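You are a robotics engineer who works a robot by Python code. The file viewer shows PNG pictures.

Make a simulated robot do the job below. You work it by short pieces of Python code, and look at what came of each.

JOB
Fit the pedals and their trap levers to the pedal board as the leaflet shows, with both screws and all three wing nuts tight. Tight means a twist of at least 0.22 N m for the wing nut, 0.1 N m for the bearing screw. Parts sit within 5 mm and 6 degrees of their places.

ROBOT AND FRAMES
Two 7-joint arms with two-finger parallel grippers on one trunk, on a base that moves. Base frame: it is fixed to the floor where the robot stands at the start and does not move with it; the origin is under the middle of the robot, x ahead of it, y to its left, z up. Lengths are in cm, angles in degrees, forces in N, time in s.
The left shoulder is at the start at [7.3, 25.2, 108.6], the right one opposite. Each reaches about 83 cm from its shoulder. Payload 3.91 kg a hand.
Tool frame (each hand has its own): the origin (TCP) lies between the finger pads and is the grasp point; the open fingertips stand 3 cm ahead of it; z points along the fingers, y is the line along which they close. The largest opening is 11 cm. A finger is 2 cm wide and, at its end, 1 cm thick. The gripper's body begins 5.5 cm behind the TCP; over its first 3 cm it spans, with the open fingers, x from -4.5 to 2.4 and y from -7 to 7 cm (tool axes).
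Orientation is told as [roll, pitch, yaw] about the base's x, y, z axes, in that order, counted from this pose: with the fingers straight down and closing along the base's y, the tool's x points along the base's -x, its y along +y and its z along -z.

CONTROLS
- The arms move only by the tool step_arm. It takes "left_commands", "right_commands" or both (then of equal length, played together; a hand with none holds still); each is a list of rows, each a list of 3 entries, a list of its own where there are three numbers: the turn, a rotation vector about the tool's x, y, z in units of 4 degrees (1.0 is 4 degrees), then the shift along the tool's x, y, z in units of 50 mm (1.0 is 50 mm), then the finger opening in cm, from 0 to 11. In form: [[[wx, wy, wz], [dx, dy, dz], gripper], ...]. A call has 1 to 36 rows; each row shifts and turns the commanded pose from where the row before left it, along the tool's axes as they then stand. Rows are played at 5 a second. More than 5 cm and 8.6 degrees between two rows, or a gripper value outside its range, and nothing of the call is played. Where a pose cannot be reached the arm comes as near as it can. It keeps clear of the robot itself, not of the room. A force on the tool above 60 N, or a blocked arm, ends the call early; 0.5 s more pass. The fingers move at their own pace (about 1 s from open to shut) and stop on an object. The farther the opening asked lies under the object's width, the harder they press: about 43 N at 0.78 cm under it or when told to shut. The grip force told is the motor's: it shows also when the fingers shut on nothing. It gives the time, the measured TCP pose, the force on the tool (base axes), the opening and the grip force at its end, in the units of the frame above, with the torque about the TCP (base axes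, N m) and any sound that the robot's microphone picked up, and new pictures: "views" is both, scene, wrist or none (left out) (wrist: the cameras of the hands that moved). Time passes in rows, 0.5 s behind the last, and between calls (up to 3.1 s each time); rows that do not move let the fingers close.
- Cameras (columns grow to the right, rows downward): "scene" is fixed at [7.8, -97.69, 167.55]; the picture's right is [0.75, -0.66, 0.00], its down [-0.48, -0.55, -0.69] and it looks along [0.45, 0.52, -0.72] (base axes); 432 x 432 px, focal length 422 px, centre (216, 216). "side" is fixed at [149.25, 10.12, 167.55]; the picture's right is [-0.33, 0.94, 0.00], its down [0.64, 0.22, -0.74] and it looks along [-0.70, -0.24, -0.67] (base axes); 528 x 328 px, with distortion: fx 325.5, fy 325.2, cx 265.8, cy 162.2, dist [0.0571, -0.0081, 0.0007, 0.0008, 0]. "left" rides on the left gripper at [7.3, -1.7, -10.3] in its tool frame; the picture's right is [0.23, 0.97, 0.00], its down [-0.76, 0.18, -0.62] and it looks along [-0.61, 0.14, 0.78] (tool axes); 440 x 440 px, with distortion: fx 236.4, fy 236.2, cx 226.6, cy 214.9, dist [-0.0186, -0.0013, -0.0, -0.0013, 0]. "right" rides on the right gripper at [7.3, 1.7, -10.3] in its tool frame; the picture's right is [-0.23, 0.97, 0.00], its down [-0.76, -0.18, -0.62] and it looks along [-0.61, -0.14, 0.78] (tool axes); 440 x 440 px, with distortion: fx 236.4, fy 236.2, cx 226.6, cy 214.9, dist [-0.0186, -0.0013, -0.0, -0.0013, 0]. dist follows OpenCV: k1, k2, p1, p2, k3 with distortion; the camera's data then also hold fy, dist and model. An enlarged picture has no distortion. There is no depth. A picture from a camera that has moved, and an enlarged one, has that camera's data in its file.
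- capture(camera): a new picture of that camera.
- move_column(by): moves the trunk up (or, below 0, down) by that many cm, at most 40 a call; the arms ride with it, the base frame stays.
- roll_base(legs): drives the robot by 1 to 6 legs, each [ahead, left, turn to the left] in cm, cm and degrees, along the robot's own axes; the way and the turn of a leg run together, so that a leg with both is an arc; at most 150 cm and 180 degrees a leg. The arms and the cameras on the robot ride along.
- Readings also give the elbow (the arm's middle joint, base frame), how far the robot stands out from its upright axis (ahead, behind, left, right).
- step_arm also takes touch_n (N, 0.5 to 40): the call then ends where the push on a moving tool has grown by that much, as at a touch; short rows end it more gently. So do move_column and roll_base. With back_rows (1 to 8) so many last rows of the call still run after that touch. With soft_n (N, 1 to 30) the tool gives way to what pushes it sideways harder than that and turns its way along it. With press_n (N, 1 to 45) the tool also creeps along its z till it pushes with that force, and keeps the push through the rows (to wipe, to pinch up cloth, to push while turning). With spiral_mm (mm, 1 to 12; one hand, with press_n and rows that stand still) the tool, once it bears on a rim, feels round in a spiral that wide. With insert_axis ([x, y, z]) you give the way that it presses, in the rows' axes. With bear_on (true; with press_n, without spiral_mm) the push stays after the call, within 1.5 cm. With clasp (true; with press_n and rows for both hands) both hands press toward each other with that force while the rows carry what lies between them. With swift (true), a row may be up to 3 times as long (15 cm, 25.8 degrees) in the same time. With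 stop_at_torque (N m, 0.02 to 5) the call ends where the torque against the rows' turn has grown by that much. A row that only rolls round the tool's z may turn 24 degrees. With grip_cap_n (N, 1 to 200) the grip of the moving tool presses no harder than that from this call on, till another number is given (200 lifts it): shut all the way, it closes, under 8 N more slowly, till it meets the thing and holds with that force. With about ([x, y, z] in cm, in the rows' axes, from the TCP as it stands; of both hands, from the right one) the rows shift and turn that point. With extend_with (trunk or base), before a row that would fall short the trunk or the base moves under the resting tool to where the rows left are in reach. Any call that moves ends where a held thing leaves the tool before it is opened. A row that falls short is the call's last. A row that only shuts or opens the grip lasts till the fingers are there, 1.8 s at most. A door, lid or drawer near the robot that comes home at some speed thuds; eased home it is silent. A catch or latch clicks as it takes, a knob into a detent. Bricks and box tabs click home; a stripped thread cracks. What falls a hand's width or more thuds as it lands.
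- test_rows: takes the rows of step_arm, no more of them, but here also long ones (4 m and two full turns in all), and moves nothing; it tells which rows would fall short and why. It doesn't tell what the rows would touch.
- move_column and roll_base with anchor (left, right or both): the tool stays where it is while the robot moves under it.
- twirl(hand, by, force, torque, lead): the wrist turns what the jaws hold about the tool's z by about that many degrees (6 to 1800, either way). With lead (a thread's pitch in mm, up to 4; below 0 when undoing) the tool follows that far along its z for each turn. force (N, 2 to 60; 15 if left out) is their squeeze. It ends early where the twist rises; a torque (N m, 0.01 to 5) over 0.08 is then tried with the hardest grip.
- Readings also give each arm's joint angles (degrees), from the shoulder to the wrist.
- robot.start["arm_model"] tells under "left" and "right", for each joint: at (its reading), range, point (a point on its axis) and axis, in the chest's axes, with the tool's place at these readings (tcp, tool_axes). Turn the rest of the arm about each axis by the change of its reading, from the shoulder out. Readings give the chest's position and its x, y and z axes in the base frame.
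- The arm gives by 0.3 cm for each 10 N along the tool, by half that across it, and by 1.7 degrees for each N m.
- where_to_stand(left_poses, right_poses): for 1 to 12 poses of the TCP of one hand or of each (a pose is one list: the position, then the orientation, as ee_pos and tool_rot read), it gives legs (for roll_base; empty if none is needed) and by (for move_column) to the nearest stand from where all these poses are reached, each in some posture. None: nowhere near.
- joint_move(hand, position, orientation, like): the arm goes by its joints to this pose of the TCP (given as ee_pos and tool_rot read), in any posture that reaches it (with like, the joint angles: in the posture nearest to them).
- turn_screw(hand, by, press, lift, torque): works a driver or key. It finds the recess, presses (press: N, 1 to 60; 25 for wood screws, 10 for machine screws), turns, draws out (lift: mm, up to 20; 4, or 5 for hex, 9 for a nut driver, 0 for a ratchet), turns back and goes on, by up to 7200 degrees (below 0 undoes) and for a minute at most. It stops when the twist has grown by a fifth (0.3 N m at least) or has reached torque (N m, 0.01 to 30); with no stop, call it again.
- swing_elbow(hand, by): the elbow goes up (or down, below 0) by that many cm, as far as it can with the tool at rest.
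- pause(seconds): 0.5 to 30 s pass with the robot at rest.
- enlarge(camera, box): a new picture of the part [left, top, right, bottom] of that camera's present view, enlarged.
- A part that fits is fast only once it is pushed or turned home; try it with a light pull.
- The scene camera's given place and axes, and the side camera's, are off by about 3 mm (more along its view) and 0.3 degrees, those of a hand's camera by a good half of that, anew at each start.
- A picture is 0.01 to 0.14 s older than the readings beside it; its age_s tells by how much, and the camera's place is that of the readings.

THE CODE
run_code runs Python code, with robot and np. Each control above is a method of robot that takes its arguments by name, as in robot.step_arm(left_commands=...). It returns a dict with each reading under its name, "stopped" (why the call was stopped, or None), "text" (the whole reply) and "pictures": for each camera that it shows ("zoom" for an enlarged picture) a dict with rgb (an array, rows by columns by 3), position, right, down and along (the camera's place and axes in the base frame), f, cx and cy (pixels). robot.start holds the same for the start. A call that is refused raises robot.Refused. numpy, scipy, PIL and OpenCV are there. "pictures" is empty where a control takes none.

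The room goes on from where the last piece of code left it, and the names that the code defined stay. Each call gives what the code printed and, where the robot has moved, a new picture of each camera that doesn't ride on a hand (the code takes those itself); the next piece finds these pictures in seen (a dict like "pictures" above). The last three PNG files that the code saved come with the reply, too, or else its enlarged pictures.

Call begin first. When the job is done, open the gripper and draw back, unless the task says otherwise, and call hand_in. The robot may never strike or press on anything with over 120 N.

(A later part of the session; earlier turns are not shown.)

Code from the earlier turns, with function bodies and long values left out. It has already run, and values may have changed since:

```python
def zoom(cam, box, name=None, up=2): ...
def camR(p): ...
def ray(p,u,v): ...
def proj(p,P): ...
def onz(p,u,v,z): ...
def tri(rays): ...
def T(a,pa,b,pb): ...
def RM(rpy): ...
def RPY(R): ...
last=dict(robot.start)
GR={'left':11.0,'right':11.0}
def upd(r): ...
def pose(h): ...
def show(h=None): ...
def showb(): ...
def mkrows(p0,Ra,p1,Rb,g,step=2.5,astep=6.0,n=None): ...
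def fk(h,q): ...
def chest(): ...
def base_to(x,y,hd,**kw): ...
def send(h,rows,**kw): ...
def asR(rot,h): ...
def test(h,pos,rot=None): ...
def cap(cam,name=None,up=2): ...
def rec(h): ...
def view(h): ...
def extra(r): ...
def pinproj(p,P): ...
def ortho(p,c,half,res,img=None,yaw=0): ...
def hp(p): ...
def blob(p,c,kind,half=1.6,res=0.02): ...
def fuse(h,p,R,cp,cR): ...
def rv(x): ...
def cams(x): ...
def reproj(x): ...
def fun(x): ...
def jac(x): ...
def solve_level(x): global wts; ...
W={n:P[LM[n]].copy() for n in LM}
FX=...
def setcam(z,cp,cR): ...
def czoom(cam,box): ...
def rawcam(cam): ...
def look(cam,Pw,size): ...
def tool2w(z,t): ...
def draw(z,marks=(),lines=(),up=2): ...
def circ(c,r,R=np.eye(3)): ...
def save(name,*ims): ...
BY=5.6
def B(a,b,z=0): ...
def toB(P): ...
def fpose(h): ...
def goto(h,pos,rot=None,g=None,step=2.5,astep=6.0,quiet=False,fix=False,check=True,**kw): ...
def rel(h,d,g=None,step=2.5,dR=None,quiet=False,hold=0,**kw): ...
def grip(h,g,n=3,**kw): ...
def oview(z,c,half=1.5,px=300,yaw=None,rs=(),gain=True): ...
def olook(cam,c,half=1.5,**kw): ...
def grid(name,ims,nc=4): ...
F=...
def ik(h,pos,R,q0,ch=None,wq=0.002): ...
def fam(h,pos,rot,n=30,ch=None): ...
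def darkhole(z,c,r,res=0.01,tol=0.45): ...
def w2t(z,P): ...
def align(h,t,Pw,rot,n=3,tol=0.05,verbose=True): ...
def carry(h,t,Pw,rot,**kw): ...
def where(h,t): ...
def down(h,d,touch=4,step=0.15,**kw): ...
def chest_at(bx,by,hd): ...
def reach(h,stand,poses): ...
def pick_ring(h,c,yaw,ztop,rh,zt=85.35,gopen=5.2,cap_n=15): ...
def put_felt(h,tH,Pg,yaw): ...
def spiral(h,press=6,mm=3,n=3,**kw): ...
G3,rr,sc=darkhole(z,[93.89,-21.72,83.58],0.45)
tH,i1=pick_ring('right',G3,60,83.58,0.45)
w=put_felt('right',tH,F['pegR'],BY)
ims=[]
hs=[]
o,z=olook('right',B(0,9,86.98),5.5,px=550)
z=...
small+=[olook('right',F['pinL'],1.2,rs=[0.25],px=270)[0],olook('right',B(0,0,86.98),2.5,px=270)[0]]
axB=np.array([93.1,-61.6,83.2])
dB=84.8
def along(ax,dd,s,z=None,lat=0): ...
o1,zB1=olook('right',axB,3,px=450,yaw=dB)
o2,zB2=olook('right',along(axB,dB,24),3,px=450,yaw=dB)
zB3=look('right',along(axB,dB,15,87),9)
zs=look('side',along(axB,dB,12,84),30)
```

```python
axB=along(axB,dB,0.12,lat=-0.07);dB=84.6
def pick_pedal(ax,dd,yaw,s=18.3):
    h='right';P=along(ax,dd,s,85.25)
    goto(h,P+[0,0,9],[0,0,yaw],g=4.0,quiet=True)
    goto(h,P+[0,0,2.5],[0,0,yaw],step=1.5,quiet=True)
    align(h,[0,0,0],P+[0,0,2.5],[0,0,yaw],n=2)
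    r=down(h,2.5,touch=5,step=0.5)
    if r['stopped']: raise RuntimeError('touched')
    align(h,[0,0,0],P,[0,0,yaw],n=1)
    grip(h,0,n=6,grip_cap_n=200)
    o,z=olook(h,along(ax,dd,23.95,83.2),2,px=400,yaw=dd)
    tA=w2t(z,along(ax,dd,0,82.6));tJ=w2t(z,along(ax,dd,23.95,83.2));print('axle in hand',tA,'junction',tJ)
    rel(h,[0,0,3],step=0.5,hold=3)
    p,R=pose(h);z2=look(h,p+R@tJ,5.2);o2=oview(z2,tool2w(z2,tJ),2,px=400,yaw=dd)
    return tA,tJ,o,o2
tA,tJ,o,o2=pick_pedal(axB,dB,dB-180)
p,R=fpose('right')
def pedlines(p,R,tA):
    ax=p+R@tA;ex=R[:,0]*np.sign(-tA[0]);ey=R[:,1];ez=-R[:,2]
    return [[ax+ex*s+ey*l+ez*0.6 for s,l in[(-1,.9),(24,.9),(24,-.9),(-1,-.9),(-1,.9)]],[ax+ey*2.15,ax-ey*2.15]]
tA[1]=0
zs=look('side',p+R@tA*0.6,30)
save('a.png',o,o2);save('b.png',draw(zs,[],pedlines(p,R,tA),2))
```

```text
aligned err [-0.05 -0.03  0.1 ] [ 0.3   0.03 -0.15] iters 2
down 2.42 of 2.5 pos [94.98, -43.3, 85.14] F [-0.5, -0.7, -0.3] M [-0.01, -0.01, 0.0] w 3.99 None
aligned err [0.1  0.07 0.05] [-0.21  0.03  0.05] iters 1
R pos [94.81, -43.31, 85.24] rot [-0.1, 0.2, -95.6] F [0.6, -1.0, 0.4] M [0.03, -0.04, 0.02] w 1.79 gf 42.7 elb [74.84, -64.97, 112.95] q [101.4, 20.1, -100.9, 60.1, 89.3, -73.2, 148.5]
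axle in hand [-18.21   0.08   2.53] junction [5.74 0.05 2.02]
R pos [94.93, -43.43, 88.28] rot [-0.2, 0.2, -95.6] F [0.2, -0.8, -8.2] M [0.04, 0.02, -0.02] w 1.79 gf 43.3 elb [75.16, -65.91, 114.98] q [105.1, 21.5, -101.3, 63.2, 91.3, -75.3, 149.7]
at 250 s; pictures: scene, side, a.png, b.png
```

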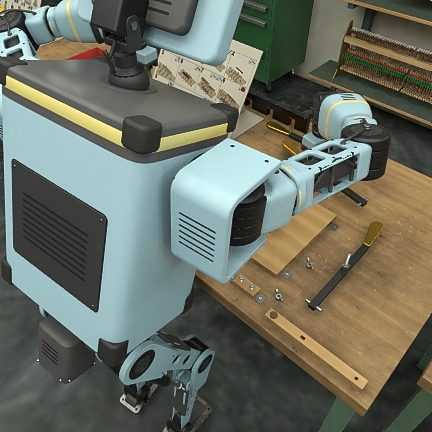

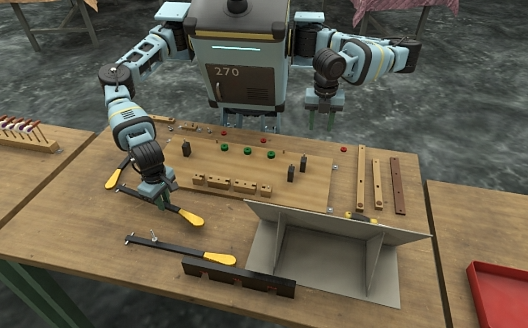

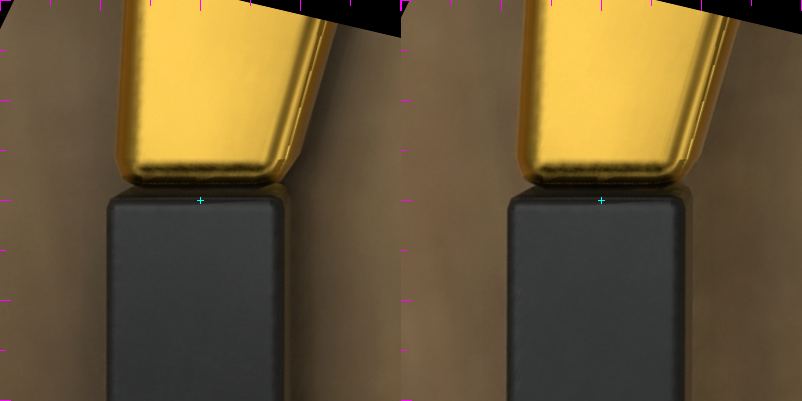

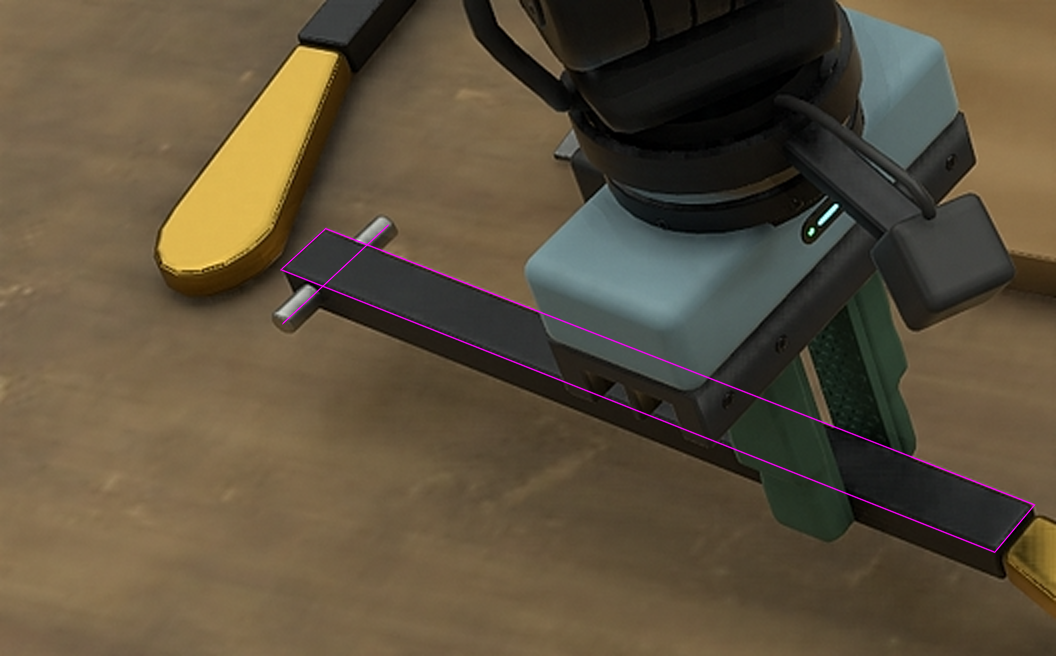

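```python
tA=np.array([-18.23,0,2.55])
rel('right',[0,0,13],quiet=True)
goto('right',[80,-45,102],[0,0,-70],quiet=True,astep=5)
r=base_to(21,-27,5.6)
goto('right',[66,-28,101],[0,0,BY],quiet=True,astep=5)
PR=[0,-0.6,BY]
print('tilt check',(RM(PR)@tA))
def hover_pedal(b,tA,rot):
    h='right'
    carry(h,tA,B(0,b,96),rot,quiet=True)
    carry(h,tA,B(0,b,87.9),rot,step=1.2,quiet=True)
    align(h,tA,B(0,b,87.9),rot);show(h)
def notchlines(b):
    return [[B(a,b+l,86.98) for a,l in[(-.45,2.35),(.45,2.35),(.45,-2.35),(-.45,-2.35),(-.45,2.35)]]]
def pedcheck(b,tA,cams=('side','scene')):
    p,R=fpose('right');ims=[]
    for c in cams:
        z=look(c,B(0,b,87.3),8);ims.append(draw(z,[],pedlines(p,R,tA)+notchlines(b),2 if c in FX else 1.5))
    return ims
hover_pedal(9.5,tA,PR)
ims=pedcheck(9.5,tA);save('a.png',ims[0]);save('b.png',ims[1])
```

```text
base [21.51, -26.49, 5.2] chest [24.23, -26.3, 119.88] [0.9315, 0.0852, -0.3535] trunk [-45.0, 6.5] out [51.8, 28.0, 61.5, 49.8]
tilt check [18.17  1.78 -2.36]
aligned err [ 0.   -0.04 -0.01] [ 0.07 -0.12  0.04] iters 3
R pos [60.16, -18.73, 90.33] rot [-0.1, -0.4, 5.7] F [-0.1, 0.6, -7.7] M [-0.05, 0.04, -0.01] w 1.79 gf 43.1 elb [61.64, -48.77, 115.7] q [105.8, 6.3, -101.8, 98.6, 82.8, -78.7, 93.2]
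at 265 s; pictures: scene, side, a.png, b.png
```

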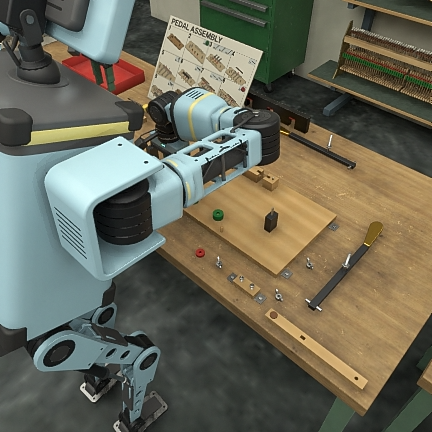

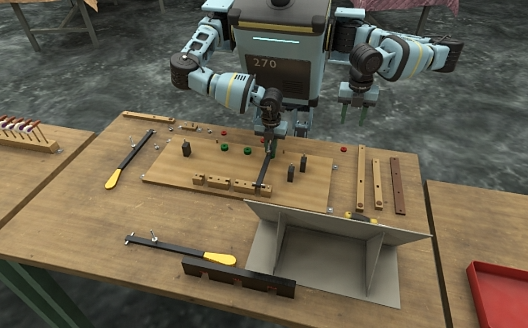

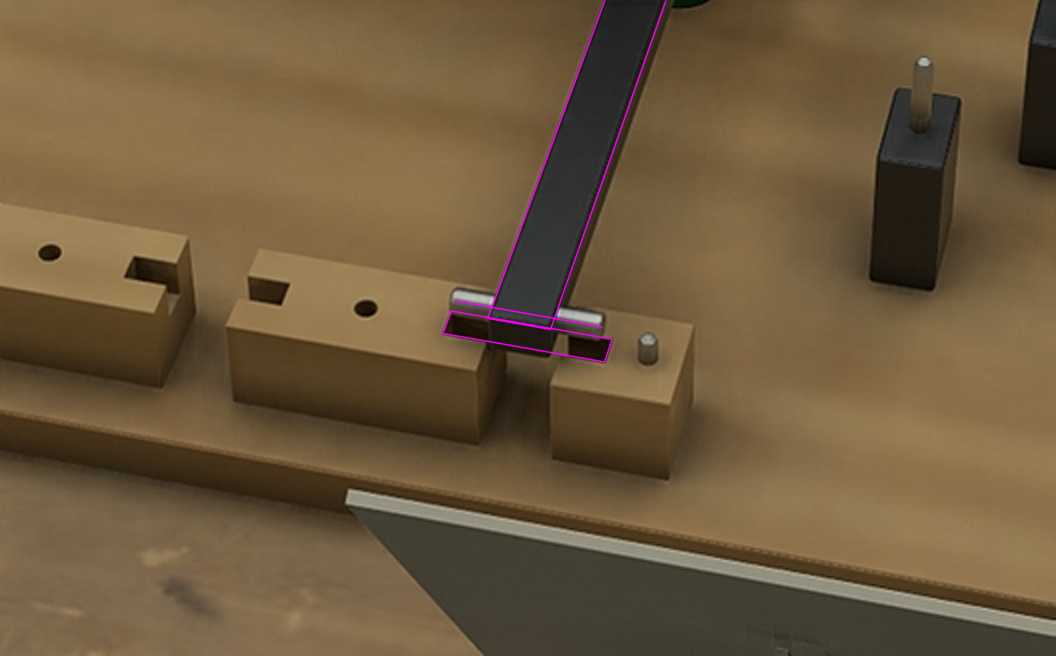

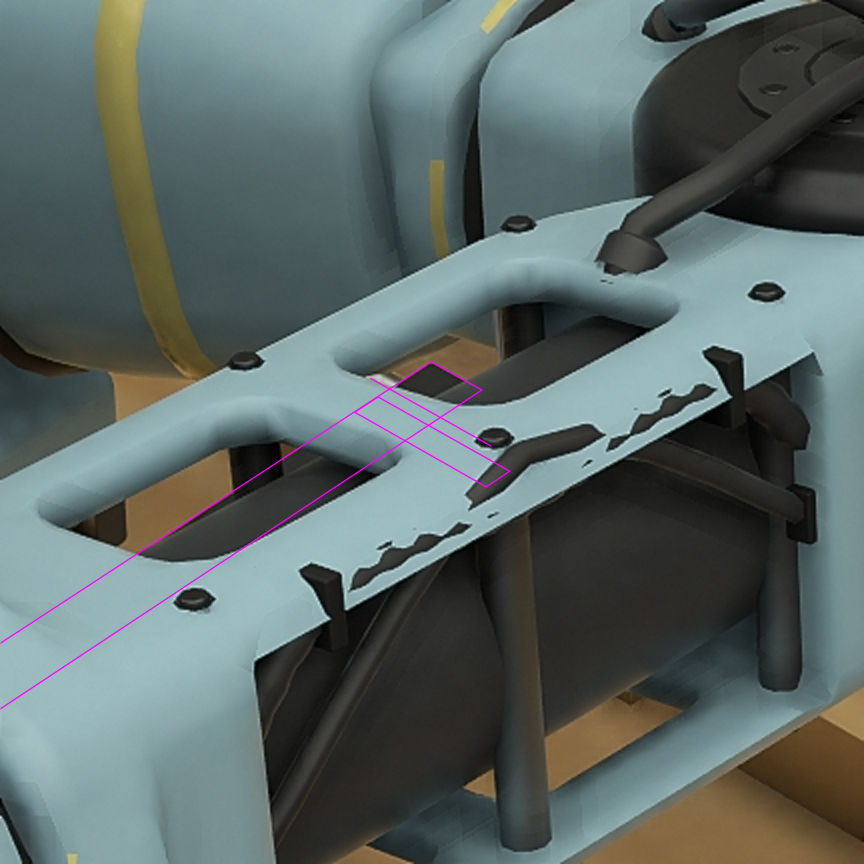

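```python
def stepdown(h,t,steps,**kw):
    for d in steps:
        rel(h,[0,0,-d],step=0.15,quiet=True,hold=2,**kw);w=toB(where(h,t))
        print('pt',w,'F',last[h+'_force'],'M',last[h+'_moment'],'rot',last[h+'_tool_rot'])
        yield w
for w in stepdown('right',tA,[0.4,0.3,0.3,0.3,0.3]):
    if abs(last['right_moment'][1])>0.2: break
ims=pedcheck(9.5,tA,['side']);save('a.png',ims[0][150:500,250:800])
```

```text
pt [ 0.04  9.5  87.49] F [0.2, -0.4, -7.4] M [-0.08, 0.06, 0.0] rot [-0.1, -0.4, 5.7]
pt [ 0.04  9.5  87.15] F [0.2, 0.1, -7.2] M [-0.03, 0.07, -0.02] rot [-0.1, -0.4, 5.7]
pt [-0.07  9.47 86.85] F [0.0, 0.9, -7.2] M [-0.01, 0.04, -0.03] rot [-0.1, -0.4, 5.7]
pt [ 0.03  9.55 86.66] F [0.0, -0.6, -7.6] M [-0.05, 0.06, -0.04] rot [-0.1, -0.5, 5.7]
pt [ 0.05  9.53 86.34] F [0.5, -0.2, -8.1] M [-0.06, 0.05, 0.04] rot [-0.1, -0.5, 5.7]
at 269 s; pictures: scene, side, a.png
```

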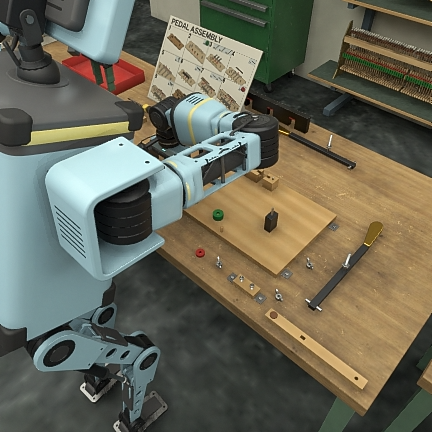

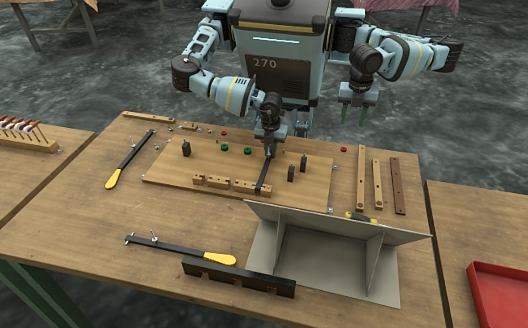

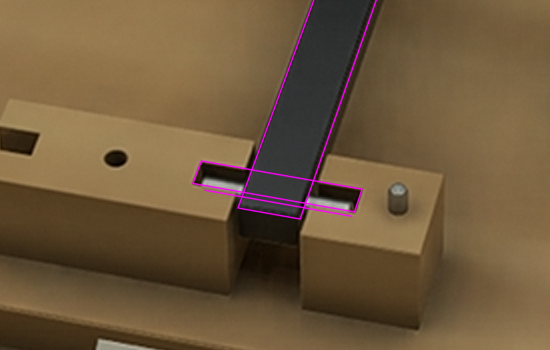

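```python
for w in stepdown('right',tA,[0.12]*5):
    if last['right_force'][2]>-4: break
grip('right',3.6,n=3)
rel('right',[0,0,12],quiet=True)
def pedworld(b,z0=86.3,tilt=0.9):
    R=RM([0,-tilt,BY]);return pedlines(B(0,b,z0)-R@np.array([-18,0,0.]),R,np.array([-18,0,0.]))
z=look('side',B(-12,9.5,86),30);save('a.png',draw(z,[],pedworld(9.5),1.6))
```

```text
pt [ 0.06  9.5  86.16] F [-0.3, -0.6, -4.9] M [-0.03, 0.11, -0.03] rot [-0.1, -0.3, 5.6]
pt [ 0.07  9.5  86.16] F [0.3, 0.7, -4.0] M [-0.06, 0.18, 0.01] rot [-0.1, -0.3, 5.6]
pt [ 0.06  9.5  86.12] F [0.4, -1.5, 3.0] M [-0.02, 0.21, 0.01] rot [-0.1, -0.2, 5.6]
R pos [60.13, -18.74, 88.53] rot [-0.2, 0.1, 5.6] F [0.5, 0.2, -0.9] M [0.01, -0.01, 0.02] w 3.56 gf 0.0 elb [61.25, -48.66, 114.64] q [103.9, 6.1, -102.6, 97.1, 81.7, -77.9, 92.2]
at 275 s; pictures: scene, side, a.png
```

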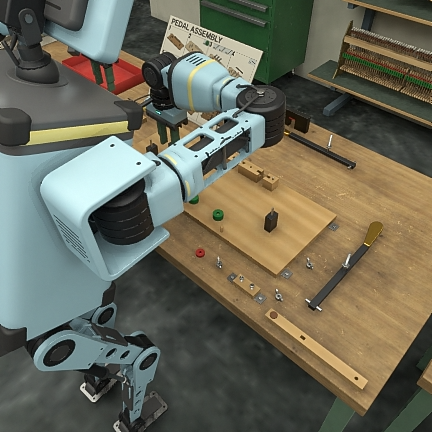

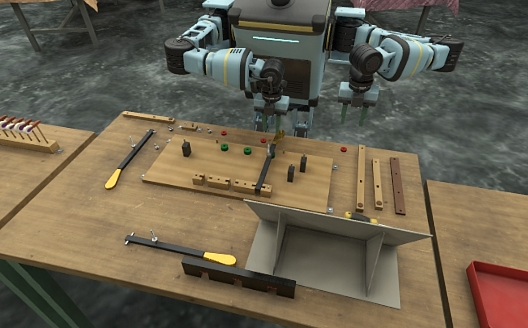

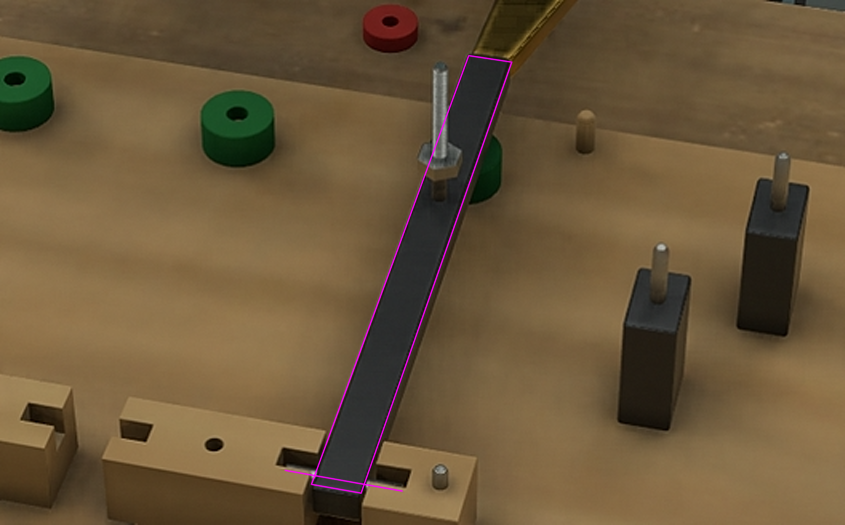

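```python
goto('right',[70,-42,104],[0,0,-40],g=9,quiet=True)
r=base_to(32.5,-22,31)
axC=np.array([107.6,-48.3,83.2]);dC=94.7
goto('right',along(axC,dC,-4,99),[0,0,dC-180],g=9,fix=True)
o1,z1=olook('right',axC,3,px=450,yaw=dC)
goto('right',along(axC,dC,17.5,97),[0,0,dC-180],g=6,fix=True)
o2,z2=olook('right',along(axC,dC,24),3,px=450,yaw=dC)
save('a.png',o1,o2,draw(czoom('right',[0,0,440,440]),up=1))
```

```text
base [32.58, -21.95, 30.9] chest [35.13, -20.64, 120.01] [0.805, 0.4775, -0.3521] trunk [-45.0, 6.4] out [52.8, 28.0, 61.5, 52.7]
R pos [107.84, -52.36, 98.99] rot [-0.2, 0.0, -85.3] F [-0.6, 0.3, 1.1] M [-0.02, 0.03, -0.01] w 9.02 gf 0.0 elb [77.76, -59.5, 119.38] q [112.9, 68.4, -95.3, 56.3, 92.7, -87.6, 103.8]
R pos [106.13, -30.95, 97.02] rot [0.2, -0.3, -85.5] F [-0.6, -0.6, 0.1] M [-0.01, -0.02, 0.0] w 6.02 gf 0.0 elb [81.87, -49.99, 118.68] q [110.5, 50.5, -95.9, 63.4, 92.3, -84.6, 128.9]
at 287 s; pictures: scene, side, a.png
```

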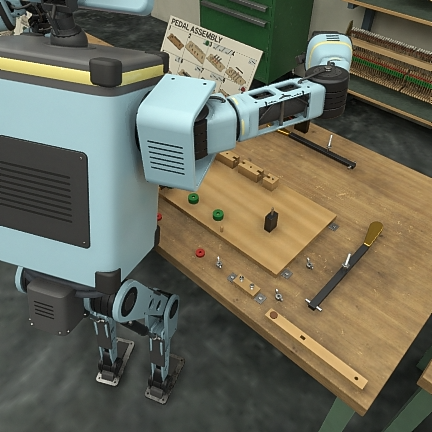

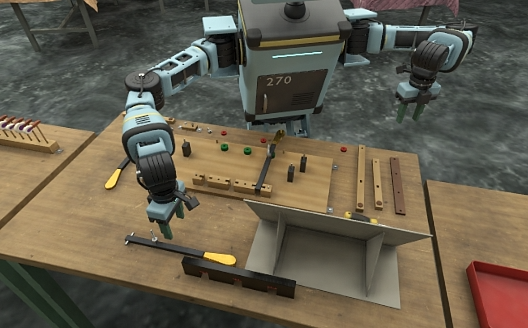

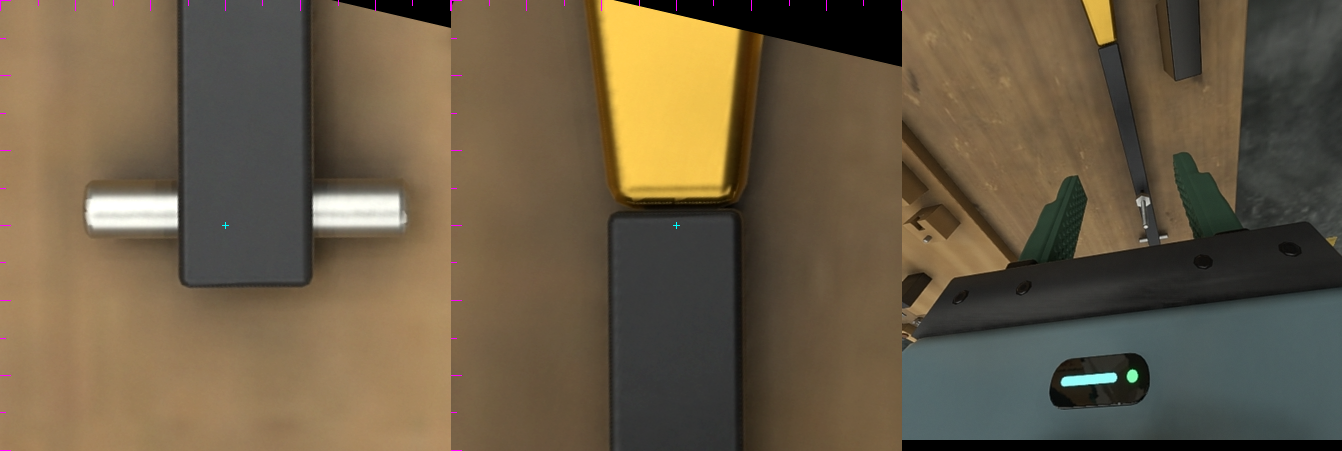

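```python
axC=along(axC,dC,0.17,lat=-0.28);dC=95.37
tA,tJ,o,o2=pick_pedal(axC,dC,dC-180,s=18.0)
p,R=fpose('right');tA[1]=0
zs=look('side',p+R@tA*0.3,36)
save('a.png',o,o2,draw(zs,[],pedlines(p,R,tA),1.22))
```

```text
aligned err [ 0.05 -0.02 -0.08] [-0.13 -0.02 -0.07] iters 2
down 2.65 of 2.5 pos [105.98, -30.35, 85.19] F [0.2, 0.0, 0.3] M [-0.03, 0.0, -0.03] w 3.99 None
aligned err [-0.17 -0.05 -0.17] [-0.16 -0.05 -0.11] iters 1
R pos [106.22, -30.26, 85.37] rot [0.1, -0.2, -84.4] F [-1.6, -0.5, 0.2] M [-0.07, -0.04, 0.02] w 1.75 gf 43.0 elb [82.22, -47.04, 113.24] q [98.3, 44.8, -96.7, 54.5, 91.5, -72.5, 125.2]
axle in hand [-17.94  -0.06   2.87] junction [ 6.01 -0.05  2.14]
R pos [106.35, -30.15, 88.21] rot [0.1, 0.0, -84.6] F [0.0, -0.4, -7.8] M [0.06, 0.02, 0.02] w 1.75 gf 43.4 elb [82.06, -47.9, 114.61] q [100.9, 46.5, -95.6, 57.2, 91.1, -75.7, 126.2]
at 295 s; pictures: scene, side, a.png
```

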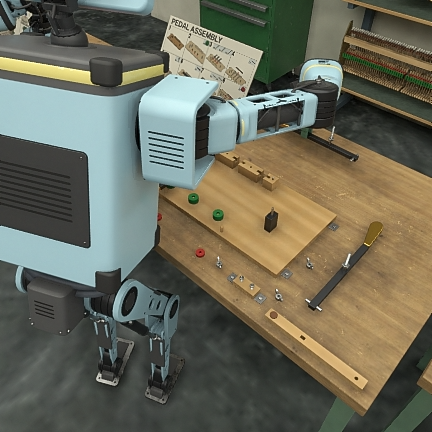

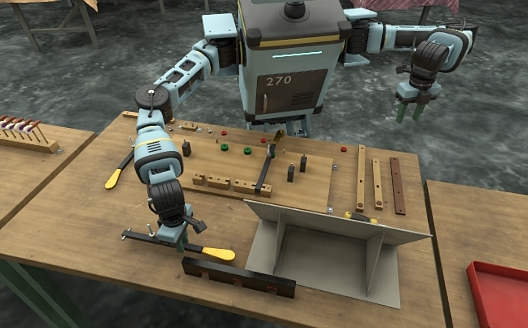

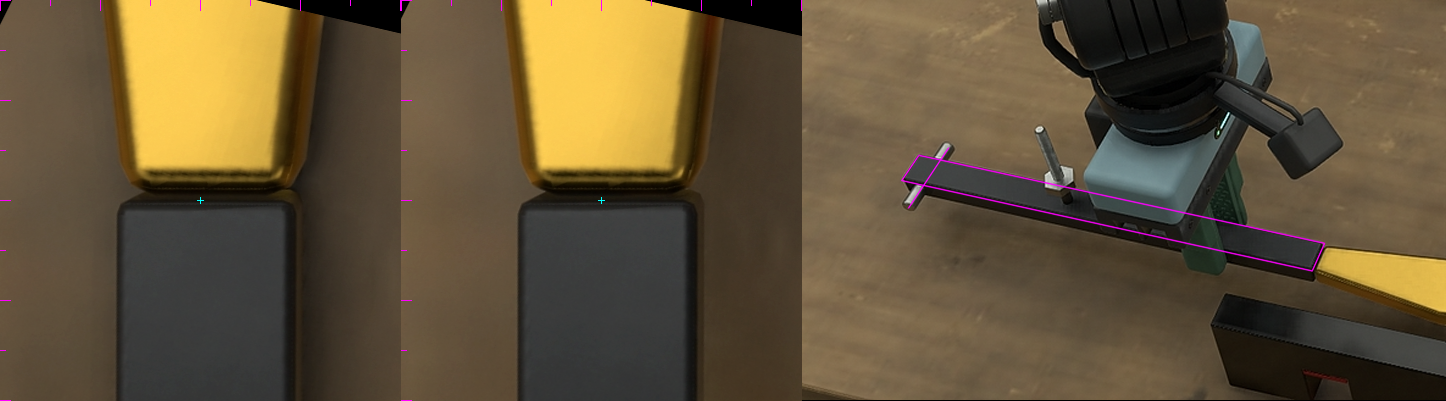

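```python
tA=np.array([-17.97,0,2.85])
rel('right',[0,-5,5],quiet=True)
goto('right',[97,-42,103],[0,0,-75],quiet=True,astep=5)
goto('right',[84,-38,104],[0,0,-20],quiet=True,astep=5)
r=base_to(21,-27,5.6)
goto('right',[64,-29,104],[0,0,BY],quiet=True,astep=5)
PR=[0,-0.3,BY]
def hover_pedal(b,tA,rot):
    h='right'
    carry(h,tA,B(0,b,100),rot,quiet=True)
    carry(h,tA,B(0,b,87.9),rot,step=1.2,quiet=True)
    align(h,tA,B(0,b,87.9),rot);show(h)
hover_pedal(0,tA,PR)
ims=pedcheck(0,tA,['side']);save('a.png',ims[0][150:500,250:800])
```

```text
base [21.5, -26.8, 5.3] chest [24.02, -26.61, 120.16] [0.9331, 0.0852, -0.3492] trunk [-45.1, 6.3] out [44.5, 28.0, 61.4, 64.8]
aligned err [0.02 0.05 0.02] [0.26 0.01 0.34] iters 3
R pos [61.36, -28.2, 90.65] rot [-0.3, -0.2, 5.3] F [-0.1, -0.2, -7.7] M [-0.01, 0.06, 0.01] w 1.75 gf 42.7 elb [60.24, -58.77, 113.29] q [100.4, 22.6, -95.8, 110.3, 77.5, -84.5, 88.6]
at 312 s; pictures: scene, side, a.png
```

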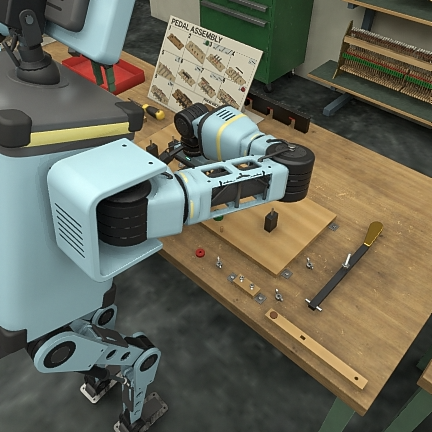

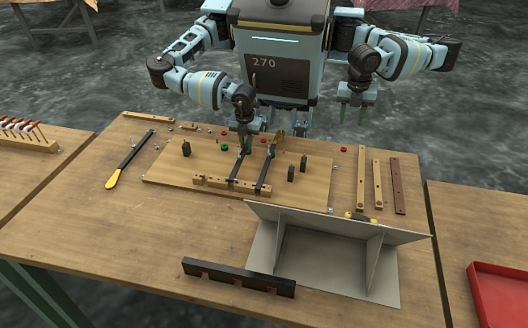

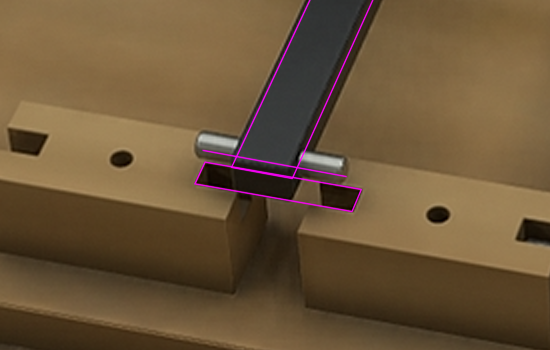

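```python
def seat_pedal(b,tA):
    for w in stepdown('right',tA,[0.4,0.3,0.3,0.3,0.2]):
        if abs(last['right_moment'][1])>0.3: print('contact');return False
    for w in stepdown('right',tA,[0.12]*6):
        if last['right_force'][2]>-4: break
    return True
ok=seat_pedal(0,tA)
ims=pedcheck(0,tA,['side']);save('a.png',ims[0][150:500,250:800])
```

```text
pt [ 0.02 -0.16 87.54] F [0.9, 0.2, -7.1] M [0.0, 0.05, -0.01] rot [-0.2, -0.3, 5.3]
pt [-0.   -0.07 87.1 ] F [-0.2, -0.4, -7.0] M [-0.03, 0.08, 0.02] rot [-0.2, 0.1, 5.5]
pt [ 0.07 -0.12 86.85] F [0.5, 2.2, -7.6] M [0.02, 0.03, 0.15] rot [-0.2, 0.0, 5.7]
pt [-0.08 -0.01 86.45] F [0.1, 0.2, -6.8] M [-0.05, 0.03, 0.02] rot [-0.3, -0.1, 5.4]
pt [-0.07 -0.12 86.36] F [0.1, 0.6, -8.0] M [0.03, 0.0, 0.09] rot [-0.2, -0.1, 5.5]
pt [-0.01 -0.09 86.26] F [-0.2, 0.7, -6.7] M [0.0, 0.0, 0.16] rot [-0.2, -0.1, 5.5]
pt [-0.05 -0.06 85.93] F [0.8, 0.7, -7.6] M [0.0, 0.0, 0.06] rot [-0.3, 0.1, 5.3]
pt [-0.04 -0.06 85.89] F [-0.6, 0.1, -7.0] M [-0.01, 0.03, 0.04] rot [-0.2, 0.1, 5.3]
pt [-0.05 -0.12 85.99] F [-0.1, 0.4, -5.9] M [0.04, -0.06, 0.06] rot [-0.2, -0.3, 5.5]
pt [-0.05 -0.12 85.99] F [-1.8, 0.1, -6.7] M [0.06, -0.11, 0.08] rot [-0.2, -0.3, 5.5]
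pt [-0.04 -0.12 85.99] F [-1.5, -0.2, -0.9] M [0.03, -0.08, 0.07] rot [-0.2, -0.3, 5.4]
at 321 s; pictures: scene, side, a.png
```

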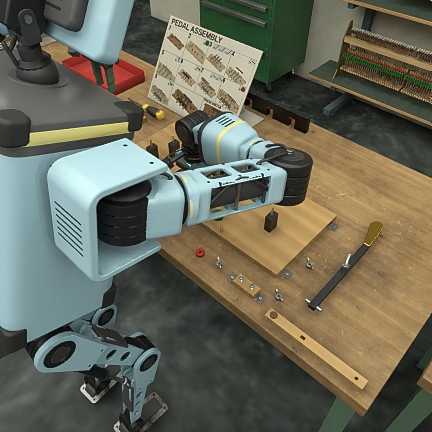

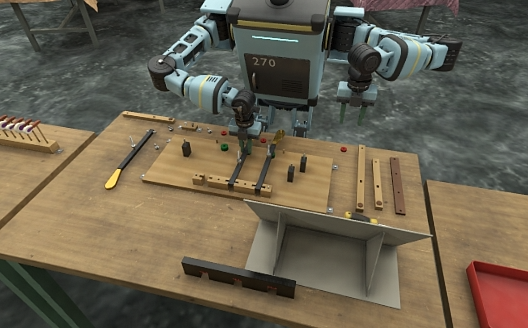

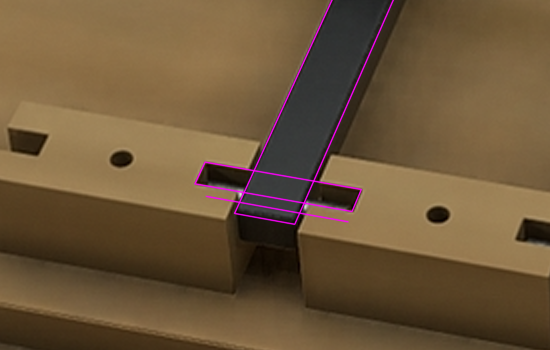

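```python
grip('right',3.6,n=3)
rel('right',[0,0,14],quiet=True)
r=base_to(21,-38,0)
axA=np.array([59.1,-72.9,83.2]);dA=6.1
goto('right',[60,-66,104],[0,0,95],g=9,quiet=True)
goto('right',along(axA,dA,-4,100),[0,0,dA+180],g=9,fix=True)
o1,z1=olook('right',axA,3,px=450,yaw=dA)
goto('right',along(axA,dA,17.5,98),[0,0,dA+180],g=6,fix=True)
o2,z2=olook('right',along(axA,dA,24),3,px=450,yaw=dA)
save('a.png',o1,o2)
```

```text
R pos [61.28, -28.39, 88.7] rot [-0.1, -0.3, 5.4] F [-0.6, -0.5, 0.2] M [-0.01, -0.01, 0.0] w 3.57 gf 0.2 elb [60.26, -58.73, 112.22] q [98.4, 22.5, -97.3, 108.9, 75.4, -82.7, 87.8]
base [20.79, -38.04, -0.0] chest [23.55, -38.05, 120.14] [0.9378, -0.0023, -0.3473] trunk [-45.2, 6.3] out [45.1, 28.0, 61.5, 41.2]
R pos [55.03, -73.42, 99.93] rot [0.1, 0.0, -174.0] F [0.4, -0.8, -0.4] M [0.04, -0.01, 0.06] w 8.93 gf 0.0 elb [33.48, -95.69, 118.31] q [100.2, 80.5, -80.4, 132.5, 88.6, -90.9, -134.2]
R pos [76.27, -71.13, 98.12] rot [-0.2, 0.2, -173.7] F [-0.7, -1.4, -0.2] M [0.02, -0.01, 0.0] w 5.93 gf 0.0 elb [49.31, -86.52, 117.09] q [104.8, 48.7, -85.2, 84.1, 86.3, -89.8, -151.2]
at 337 s; pictures: scene, side, a.png
```

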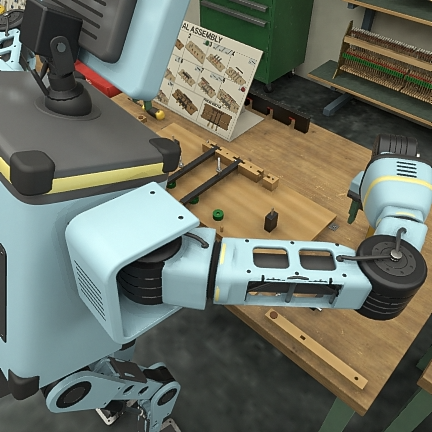

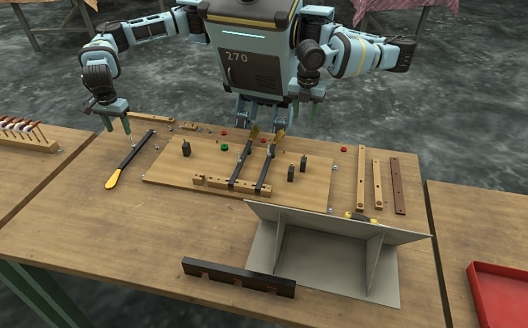

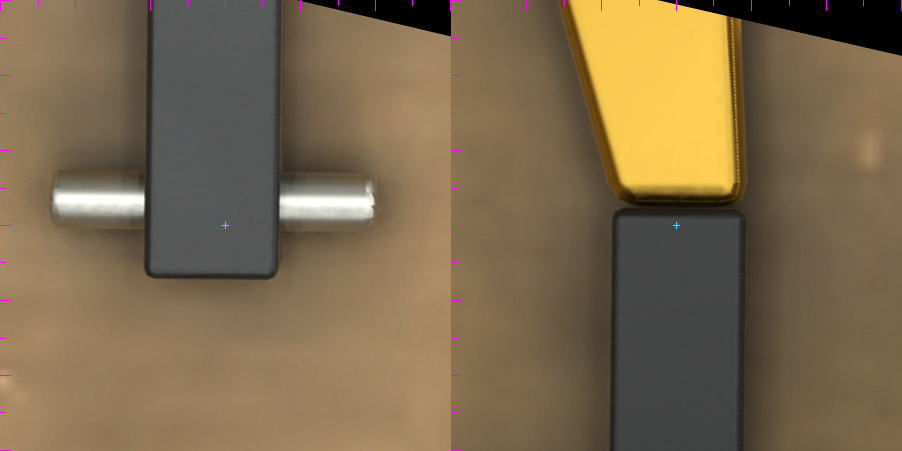

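```python
axA=along(axA,dA,0.26,lat=0.17);dA=5.65
tA,tJ,o,o2=pick_pedal(axA,dA,dA+180,s=18.1)
tA[1]=0
rel('right',[0,0,15],quiet=True)
goto('right',[70,-62,104],[0,0,95],quiet=True,astep=5)
goto('right',[66,-52,104],[0,0,BY],quiet=True,astep=5)
r=base_to(21,-30,5.6)
hover_pedal(-9.5,tA,PR)
ims=pedcheck(-9.5,tA,['side']);save('a.png',o2,ims[0][150:550,250:800])
```

```text
aligned err [0.1  0.07 0.01] [-0.17  0.18  0.27] iters 2
down 2.52 of 2.5 pos [77.2, -70.95, 85.16] F [0.7, 0.7, -0.3] M [0.01, -0.02, 0.01] w 4.05 None
aligned err [-0.06 -0.06 -0.07] [ 0.2  -0.12 -0.11] iters 1
R pos [77.3, -70.91, 85.22] rot [0.2, -0.2, -174.2] F [-0.2, 0.6, 0.1] M [0.02, 0.01, -0.01] w 1.76 gf 42.6 elb [50.3, -83.66, 111.82] q [93.3, 43.3, -88.5, 74.1, 80.7, -77.0, -154.2]
axle in hand [-18.15  -0.01   2.74] junction [5.8  0.04 2.08]
R pos [77.36, -71.11, 88.32] rot [0.2, -0.2, -174.2] F [0.1, 0.5, -7.4] M [-0.03, -0.01, 0.0] w 1.76 gf 43.5 elb [50.06, -84.48, 113.24] q [95.6, 44.7, -87.2, 76.7, 81.3, -80.3, -153.4]
base [21.0, -29.79, 5.2] chest [23.83, -29.93, 120.06] [0.9336, 0.0867, -0.3478] trunk [-45.2, 6.2] out [50.0, 28.0, 61.4, 48.7]
aligned err [ 0.07  0.1  -0.05] [0.48 0.11 0.1 ] iters 3
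R pos [62.04, -37.76, 90.54] rot [-0.7, -0.2, 5.5] F [0.2, -0.8, -7.2] M [-0.04, 0.07, -0.03] w 1.76 gf 43.0 elb [57.79, -67.66, 112.39] q [96.7, 33.8, -92.4, 115.4, 75.1, -86.4, 82.2]
at 363 s; pictures: scene, side, a.png
```

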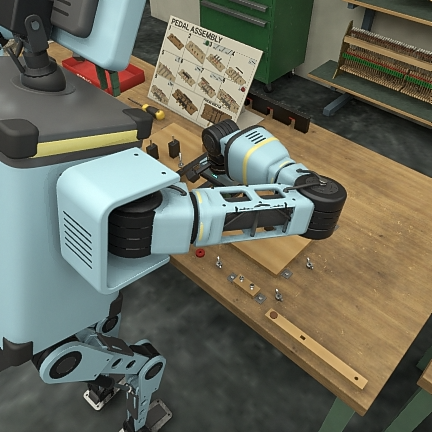

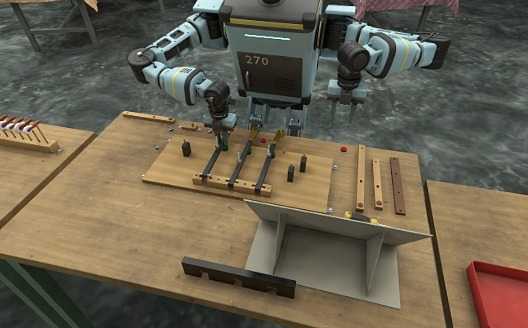

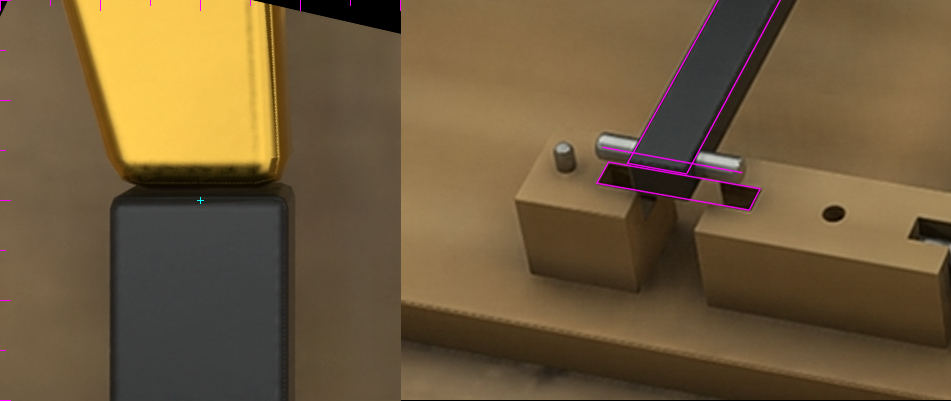

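```python
rel('right',[0.05,0.1,0],quiet=True)
ok=seat_pedal(-9.5,tA)
ims=pedcheck(-9.5,tA,['side']);save('a.png',ims[0][150:500,250:800])
```

```text
pt [-0.04 -9.34 87.51] F [0.8, -0.3, -7.4] M [-0.01, 0.09, -0.02] rot [-0.5, -0.3, 5.4]
pt [ 0.   -9.28 87.29] F [-0.4, -0.2, -7.4] M [0.02, 0.09, 0.0] rot [-0.5, -0.3, 5.4]
pt [ 0.08 -9.46 87.06] F [0.4, 0.4, -7.4] M [0.05, 0.06, 0.01] rot [-0.5, -0.3, 5.4]
pt [ 0.01 -9.44 86.65] F [-1.0, 0.0, -6.8] M [0.0, 0.06, 0.01] rot [-0.5, -0.3, 5.4]
pt [ 0.04 -9.48 86.51] F [0.1, -0.3, -7.3] M [-0.01, 0.1, 0.01] rot [-0.5, -0.3, 5.4]
pt [ 0.03 -9.49 86.32] F [-0.2, 0.5, -7.3] M [0.05, 0.03, 0.01] rot [-0.5, -0.4, 5.6]
pt [ 0.03 -9.48 86.31] F [-0.7, 0.5, -7.2] M [0.05, 0.03, 0.0] rot [-0.5, -0.4, 5.5]
pt [ 0.09 -9.59 86.11] F [-0.2, 0.3, -7.7] M [0.02, 0.05, 0.0] rot [-0.5, -0.4, 5.5]
pt [ 0.01 -9.45 86.07] F [0.4, 0.4, -4.7] M [0.04, 0.06, -0.04] rot [-0.5, -0.3, 5.5]
pt [ 0.01 -9.44 86.05] F [-0.1, 0.0, -0.7] M [0.03, 0.12, -0.02] rot [-0.5, -0.3, 5.5]
at 372 s; pictures: scene, side, a.png
```

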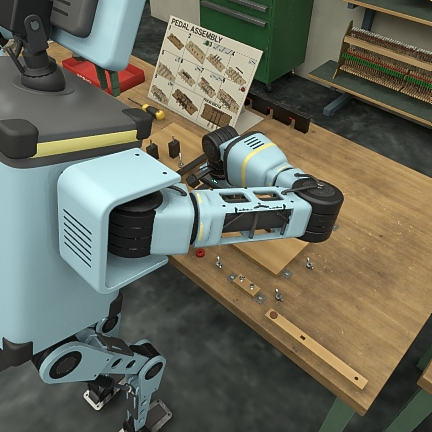

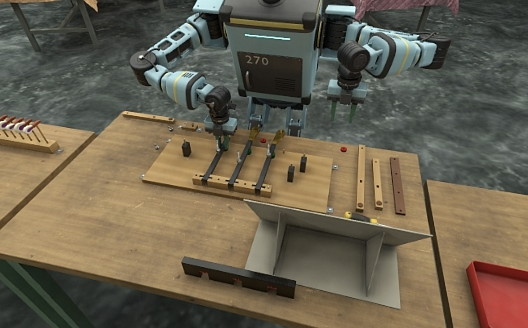

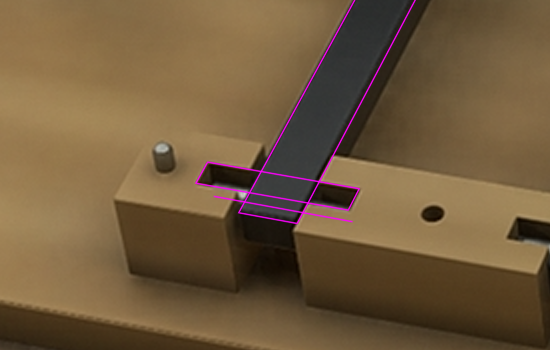

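```python
grip('right',3.6,n=3)
rel('right',[0,0,16],quiet=True)
goto('right',[56,-58,108],[0,0,BY],quiet=True)
r=base_to(17,-8,5.6)
cC=(W['capH1']+W['capH4'])/2;dK=6.94
goto('left',along(cC,dK,-6,100),[0,0,dK],g=5,fix=True)
hs={}
def holeat(h,P,r,size=3):
    z=look(h,P,size);c,rr,sc=darkhole(z,P,r);return c,rr,sc,z
for k in ['capH1','capH2']:
    c,rr,sc,z=holeat('left',W[k],0.33);hs[k]=c;print(k,c,rr,sc)
goto('left',along(cC,dK,14,100),[0,0,dK],g=5,fix=True)
W['capH3']=along(cC,dK,4.75)
for k in ['capH3','capH4']:
    c,rr,sc,z=holeat('left',W[k],0.33);hs[k]=c;print(k,c,rr,sc)
o,z=olook('left',along(cC,dK,9),6,px=480,yaw=dK)
save('a.png',o,draw(look('side',B(-12,0,86),40),up=1.45))
```

```text
R pos [62.01, -37.58, 88.69] rot [-0.5, -0.3, 5.5] F [-0.1, -1.1, 0.3] M [0.01, -0.04, 0.07] w 3.57 gf 0.2 elb [57.74, -67.85, 111.4] q [94.7, 33.3, -93.3, 113.9, 72.9, -85.0, 81.6]
base [17.2, -8.57, 5.2] chest [19.64, -8.52, 120.35] [0.9349, 0.0884, -0.3437] trunk [-45.3, 6.1] out [44.4, 28.0, 61.4, 63.4]
L pos [50.8, 26.96, 99.91] rot [0.2, 0.2, 6.9] F [-0.8, -0.2, 0.0] M [0.01, 0.0, 0.02] w 5.01 gf 0.0 elb [29.1, 49.1, 119.53] q [109.7, 72.4, -90.8, 128.3, -90.8, 89.4, -122.5]
capH1 [43.83 26.14 82.98] 0.34 10.0
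capH2 [52.01 27.13 83.  ] 0.34 8.3
L pos [70.99, 29.38, 100.28] rot [-0.2, 0.0, 6.9] F [-0.3, -0.3, -0.1] M [-0.03, -0.01, -0.01] w 5.01 gf 0.1 elb [42.29, 41.1, 119.83] q [110.0, 46.0, -91.1, 78.7, -89.5, 88.9, -145.7]
capH3 [61.58 28.31 82.98] 0.34 5.7
capH4 [69.78 29.3  82.98] 0.34 10.8
at 385 s; pictures: scene, side, a.png
```

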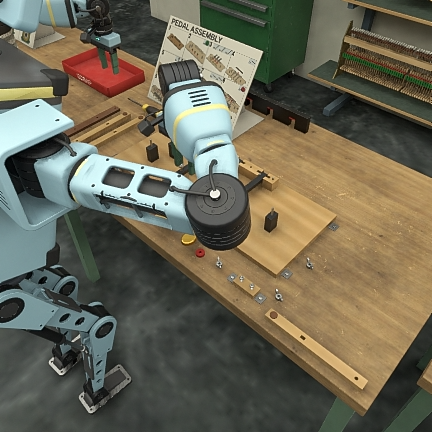

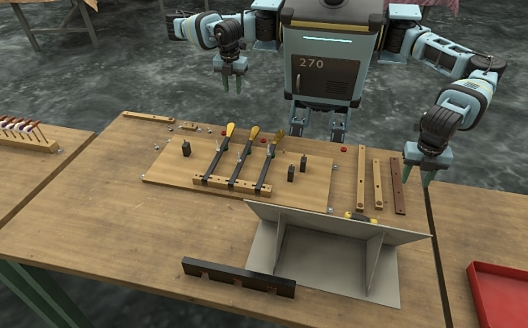

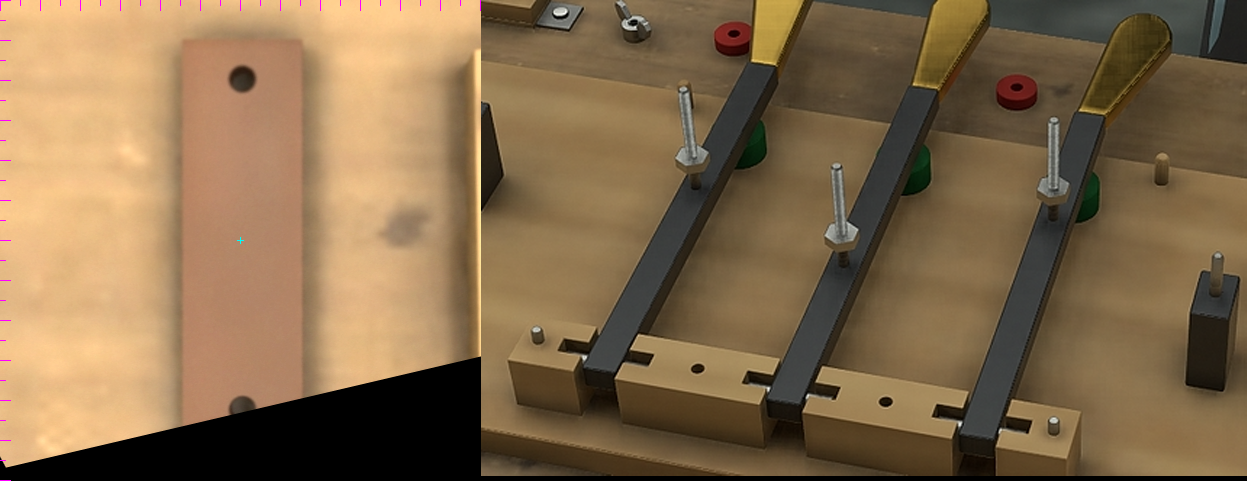

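```python
cC=np.array([56.82,27.73,82.98])
def pick_bar(h,P,yaw,gopen,cap_n=200,zt=85.25):
    P=np.array([P[0],P[1],zt])
    goto(h,P+[0,0,10],[0,0,yaw],g=gopen,quiet=True)
    goto(h,P+[0,0,2.8],[0,0,yaw],step=1.5,quiet=True)
    align(h,[0,0,0],P+[0,0,2.8],[0,0,yaw],n=2)
    r=down(h,2.7,touch=5,step=0.5)
    if r['stopped']: raise RuntimeError('touched')
    align(h,[0,0,0],P,[0,0,yaw],n=1)
    grip(h,0,n=6,grip_cap_n=cap_n)
pick_bar('left',cC,dK,4.8)
c,rr,sc,z=holeat('left',along(cC,dK,-4.75),0.34);t1=w2t(z,c);print(t1,rr,sc)
rel('left',[0,0,3],step=0.6,quiet=True);rel('left',[0,0,8],hold=2)
p,R=pose('left');z=look('left',p+R@t1,3);c,rr,sc=darkhole(z,tool2w(z,t1),0.34);t2=w2t(z,c);print(t2,rr,sc)
def caplines(p,R,tC):
    f=lambda s,l,d=0:p+R@(tC+[s,l,d])
    return [[f(s,l) for s,l in[(-14,1.5),(14,1.5),(14,-1.5),(-14,-1.5),(-14,1.5)]]]+[circ(f(s,0),0.34) for s in(-13,-4.75,4.75,13)]
tC=t2-[4.75,0,0];p,R=fpose('left')
z2=czoom('left',[120,0,340,220])
save('a.png',draw(z2,[],caplines(z2['tp'],z2['tR'],tC),1.2),draw(look('side',p+R@tC,45),[],caplines(p,R,tC),1.6))
```

```text
aligned err [ 0.08 -0.03 -0.01] [ 0.16  0.02 -0.02] iters 2
down 2.71 of 2.7 pos [56.99, 27.87, 85.36] F [-0.3, 1.2, -0.7] M [-0.04, 0.01, 0.04] w 4.78 None
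aligned err [ 0.02  0.09 -0.02] [-0.12 -0.29  0.05] iters 1
L pos [56.86, 27.72, 85.27] rot [0.2, 0.3, 6.9] F [-0.1, 0.1, 0.1] M [0.01, 0.03, 0.02] w 2.89 gf 43.1 elb [34.2, 46.11, 114.47] q [95.6, 61.2, -98.7, 109.2, -104.2, 72.5, -127.7]
[4.69 0.01 2.3 ] 0.35 10.1
L pos [56.7, 27.45, 96.41] rot [0.2, 0.3, 6.9] F [-0.2, -0.1, -1.4] M [-0.01, 0.06, -0.01] w 2.89 gf 43.3 elb [32.9, 47.52, 118.18] q [105.6, 64.9, -92.7, 115.3, -94.4, 85.2, -127.8]
[ 4.7 -0.   2.3] 0.37 3.9
at 396 s; pictures: scene, side, a.png
```

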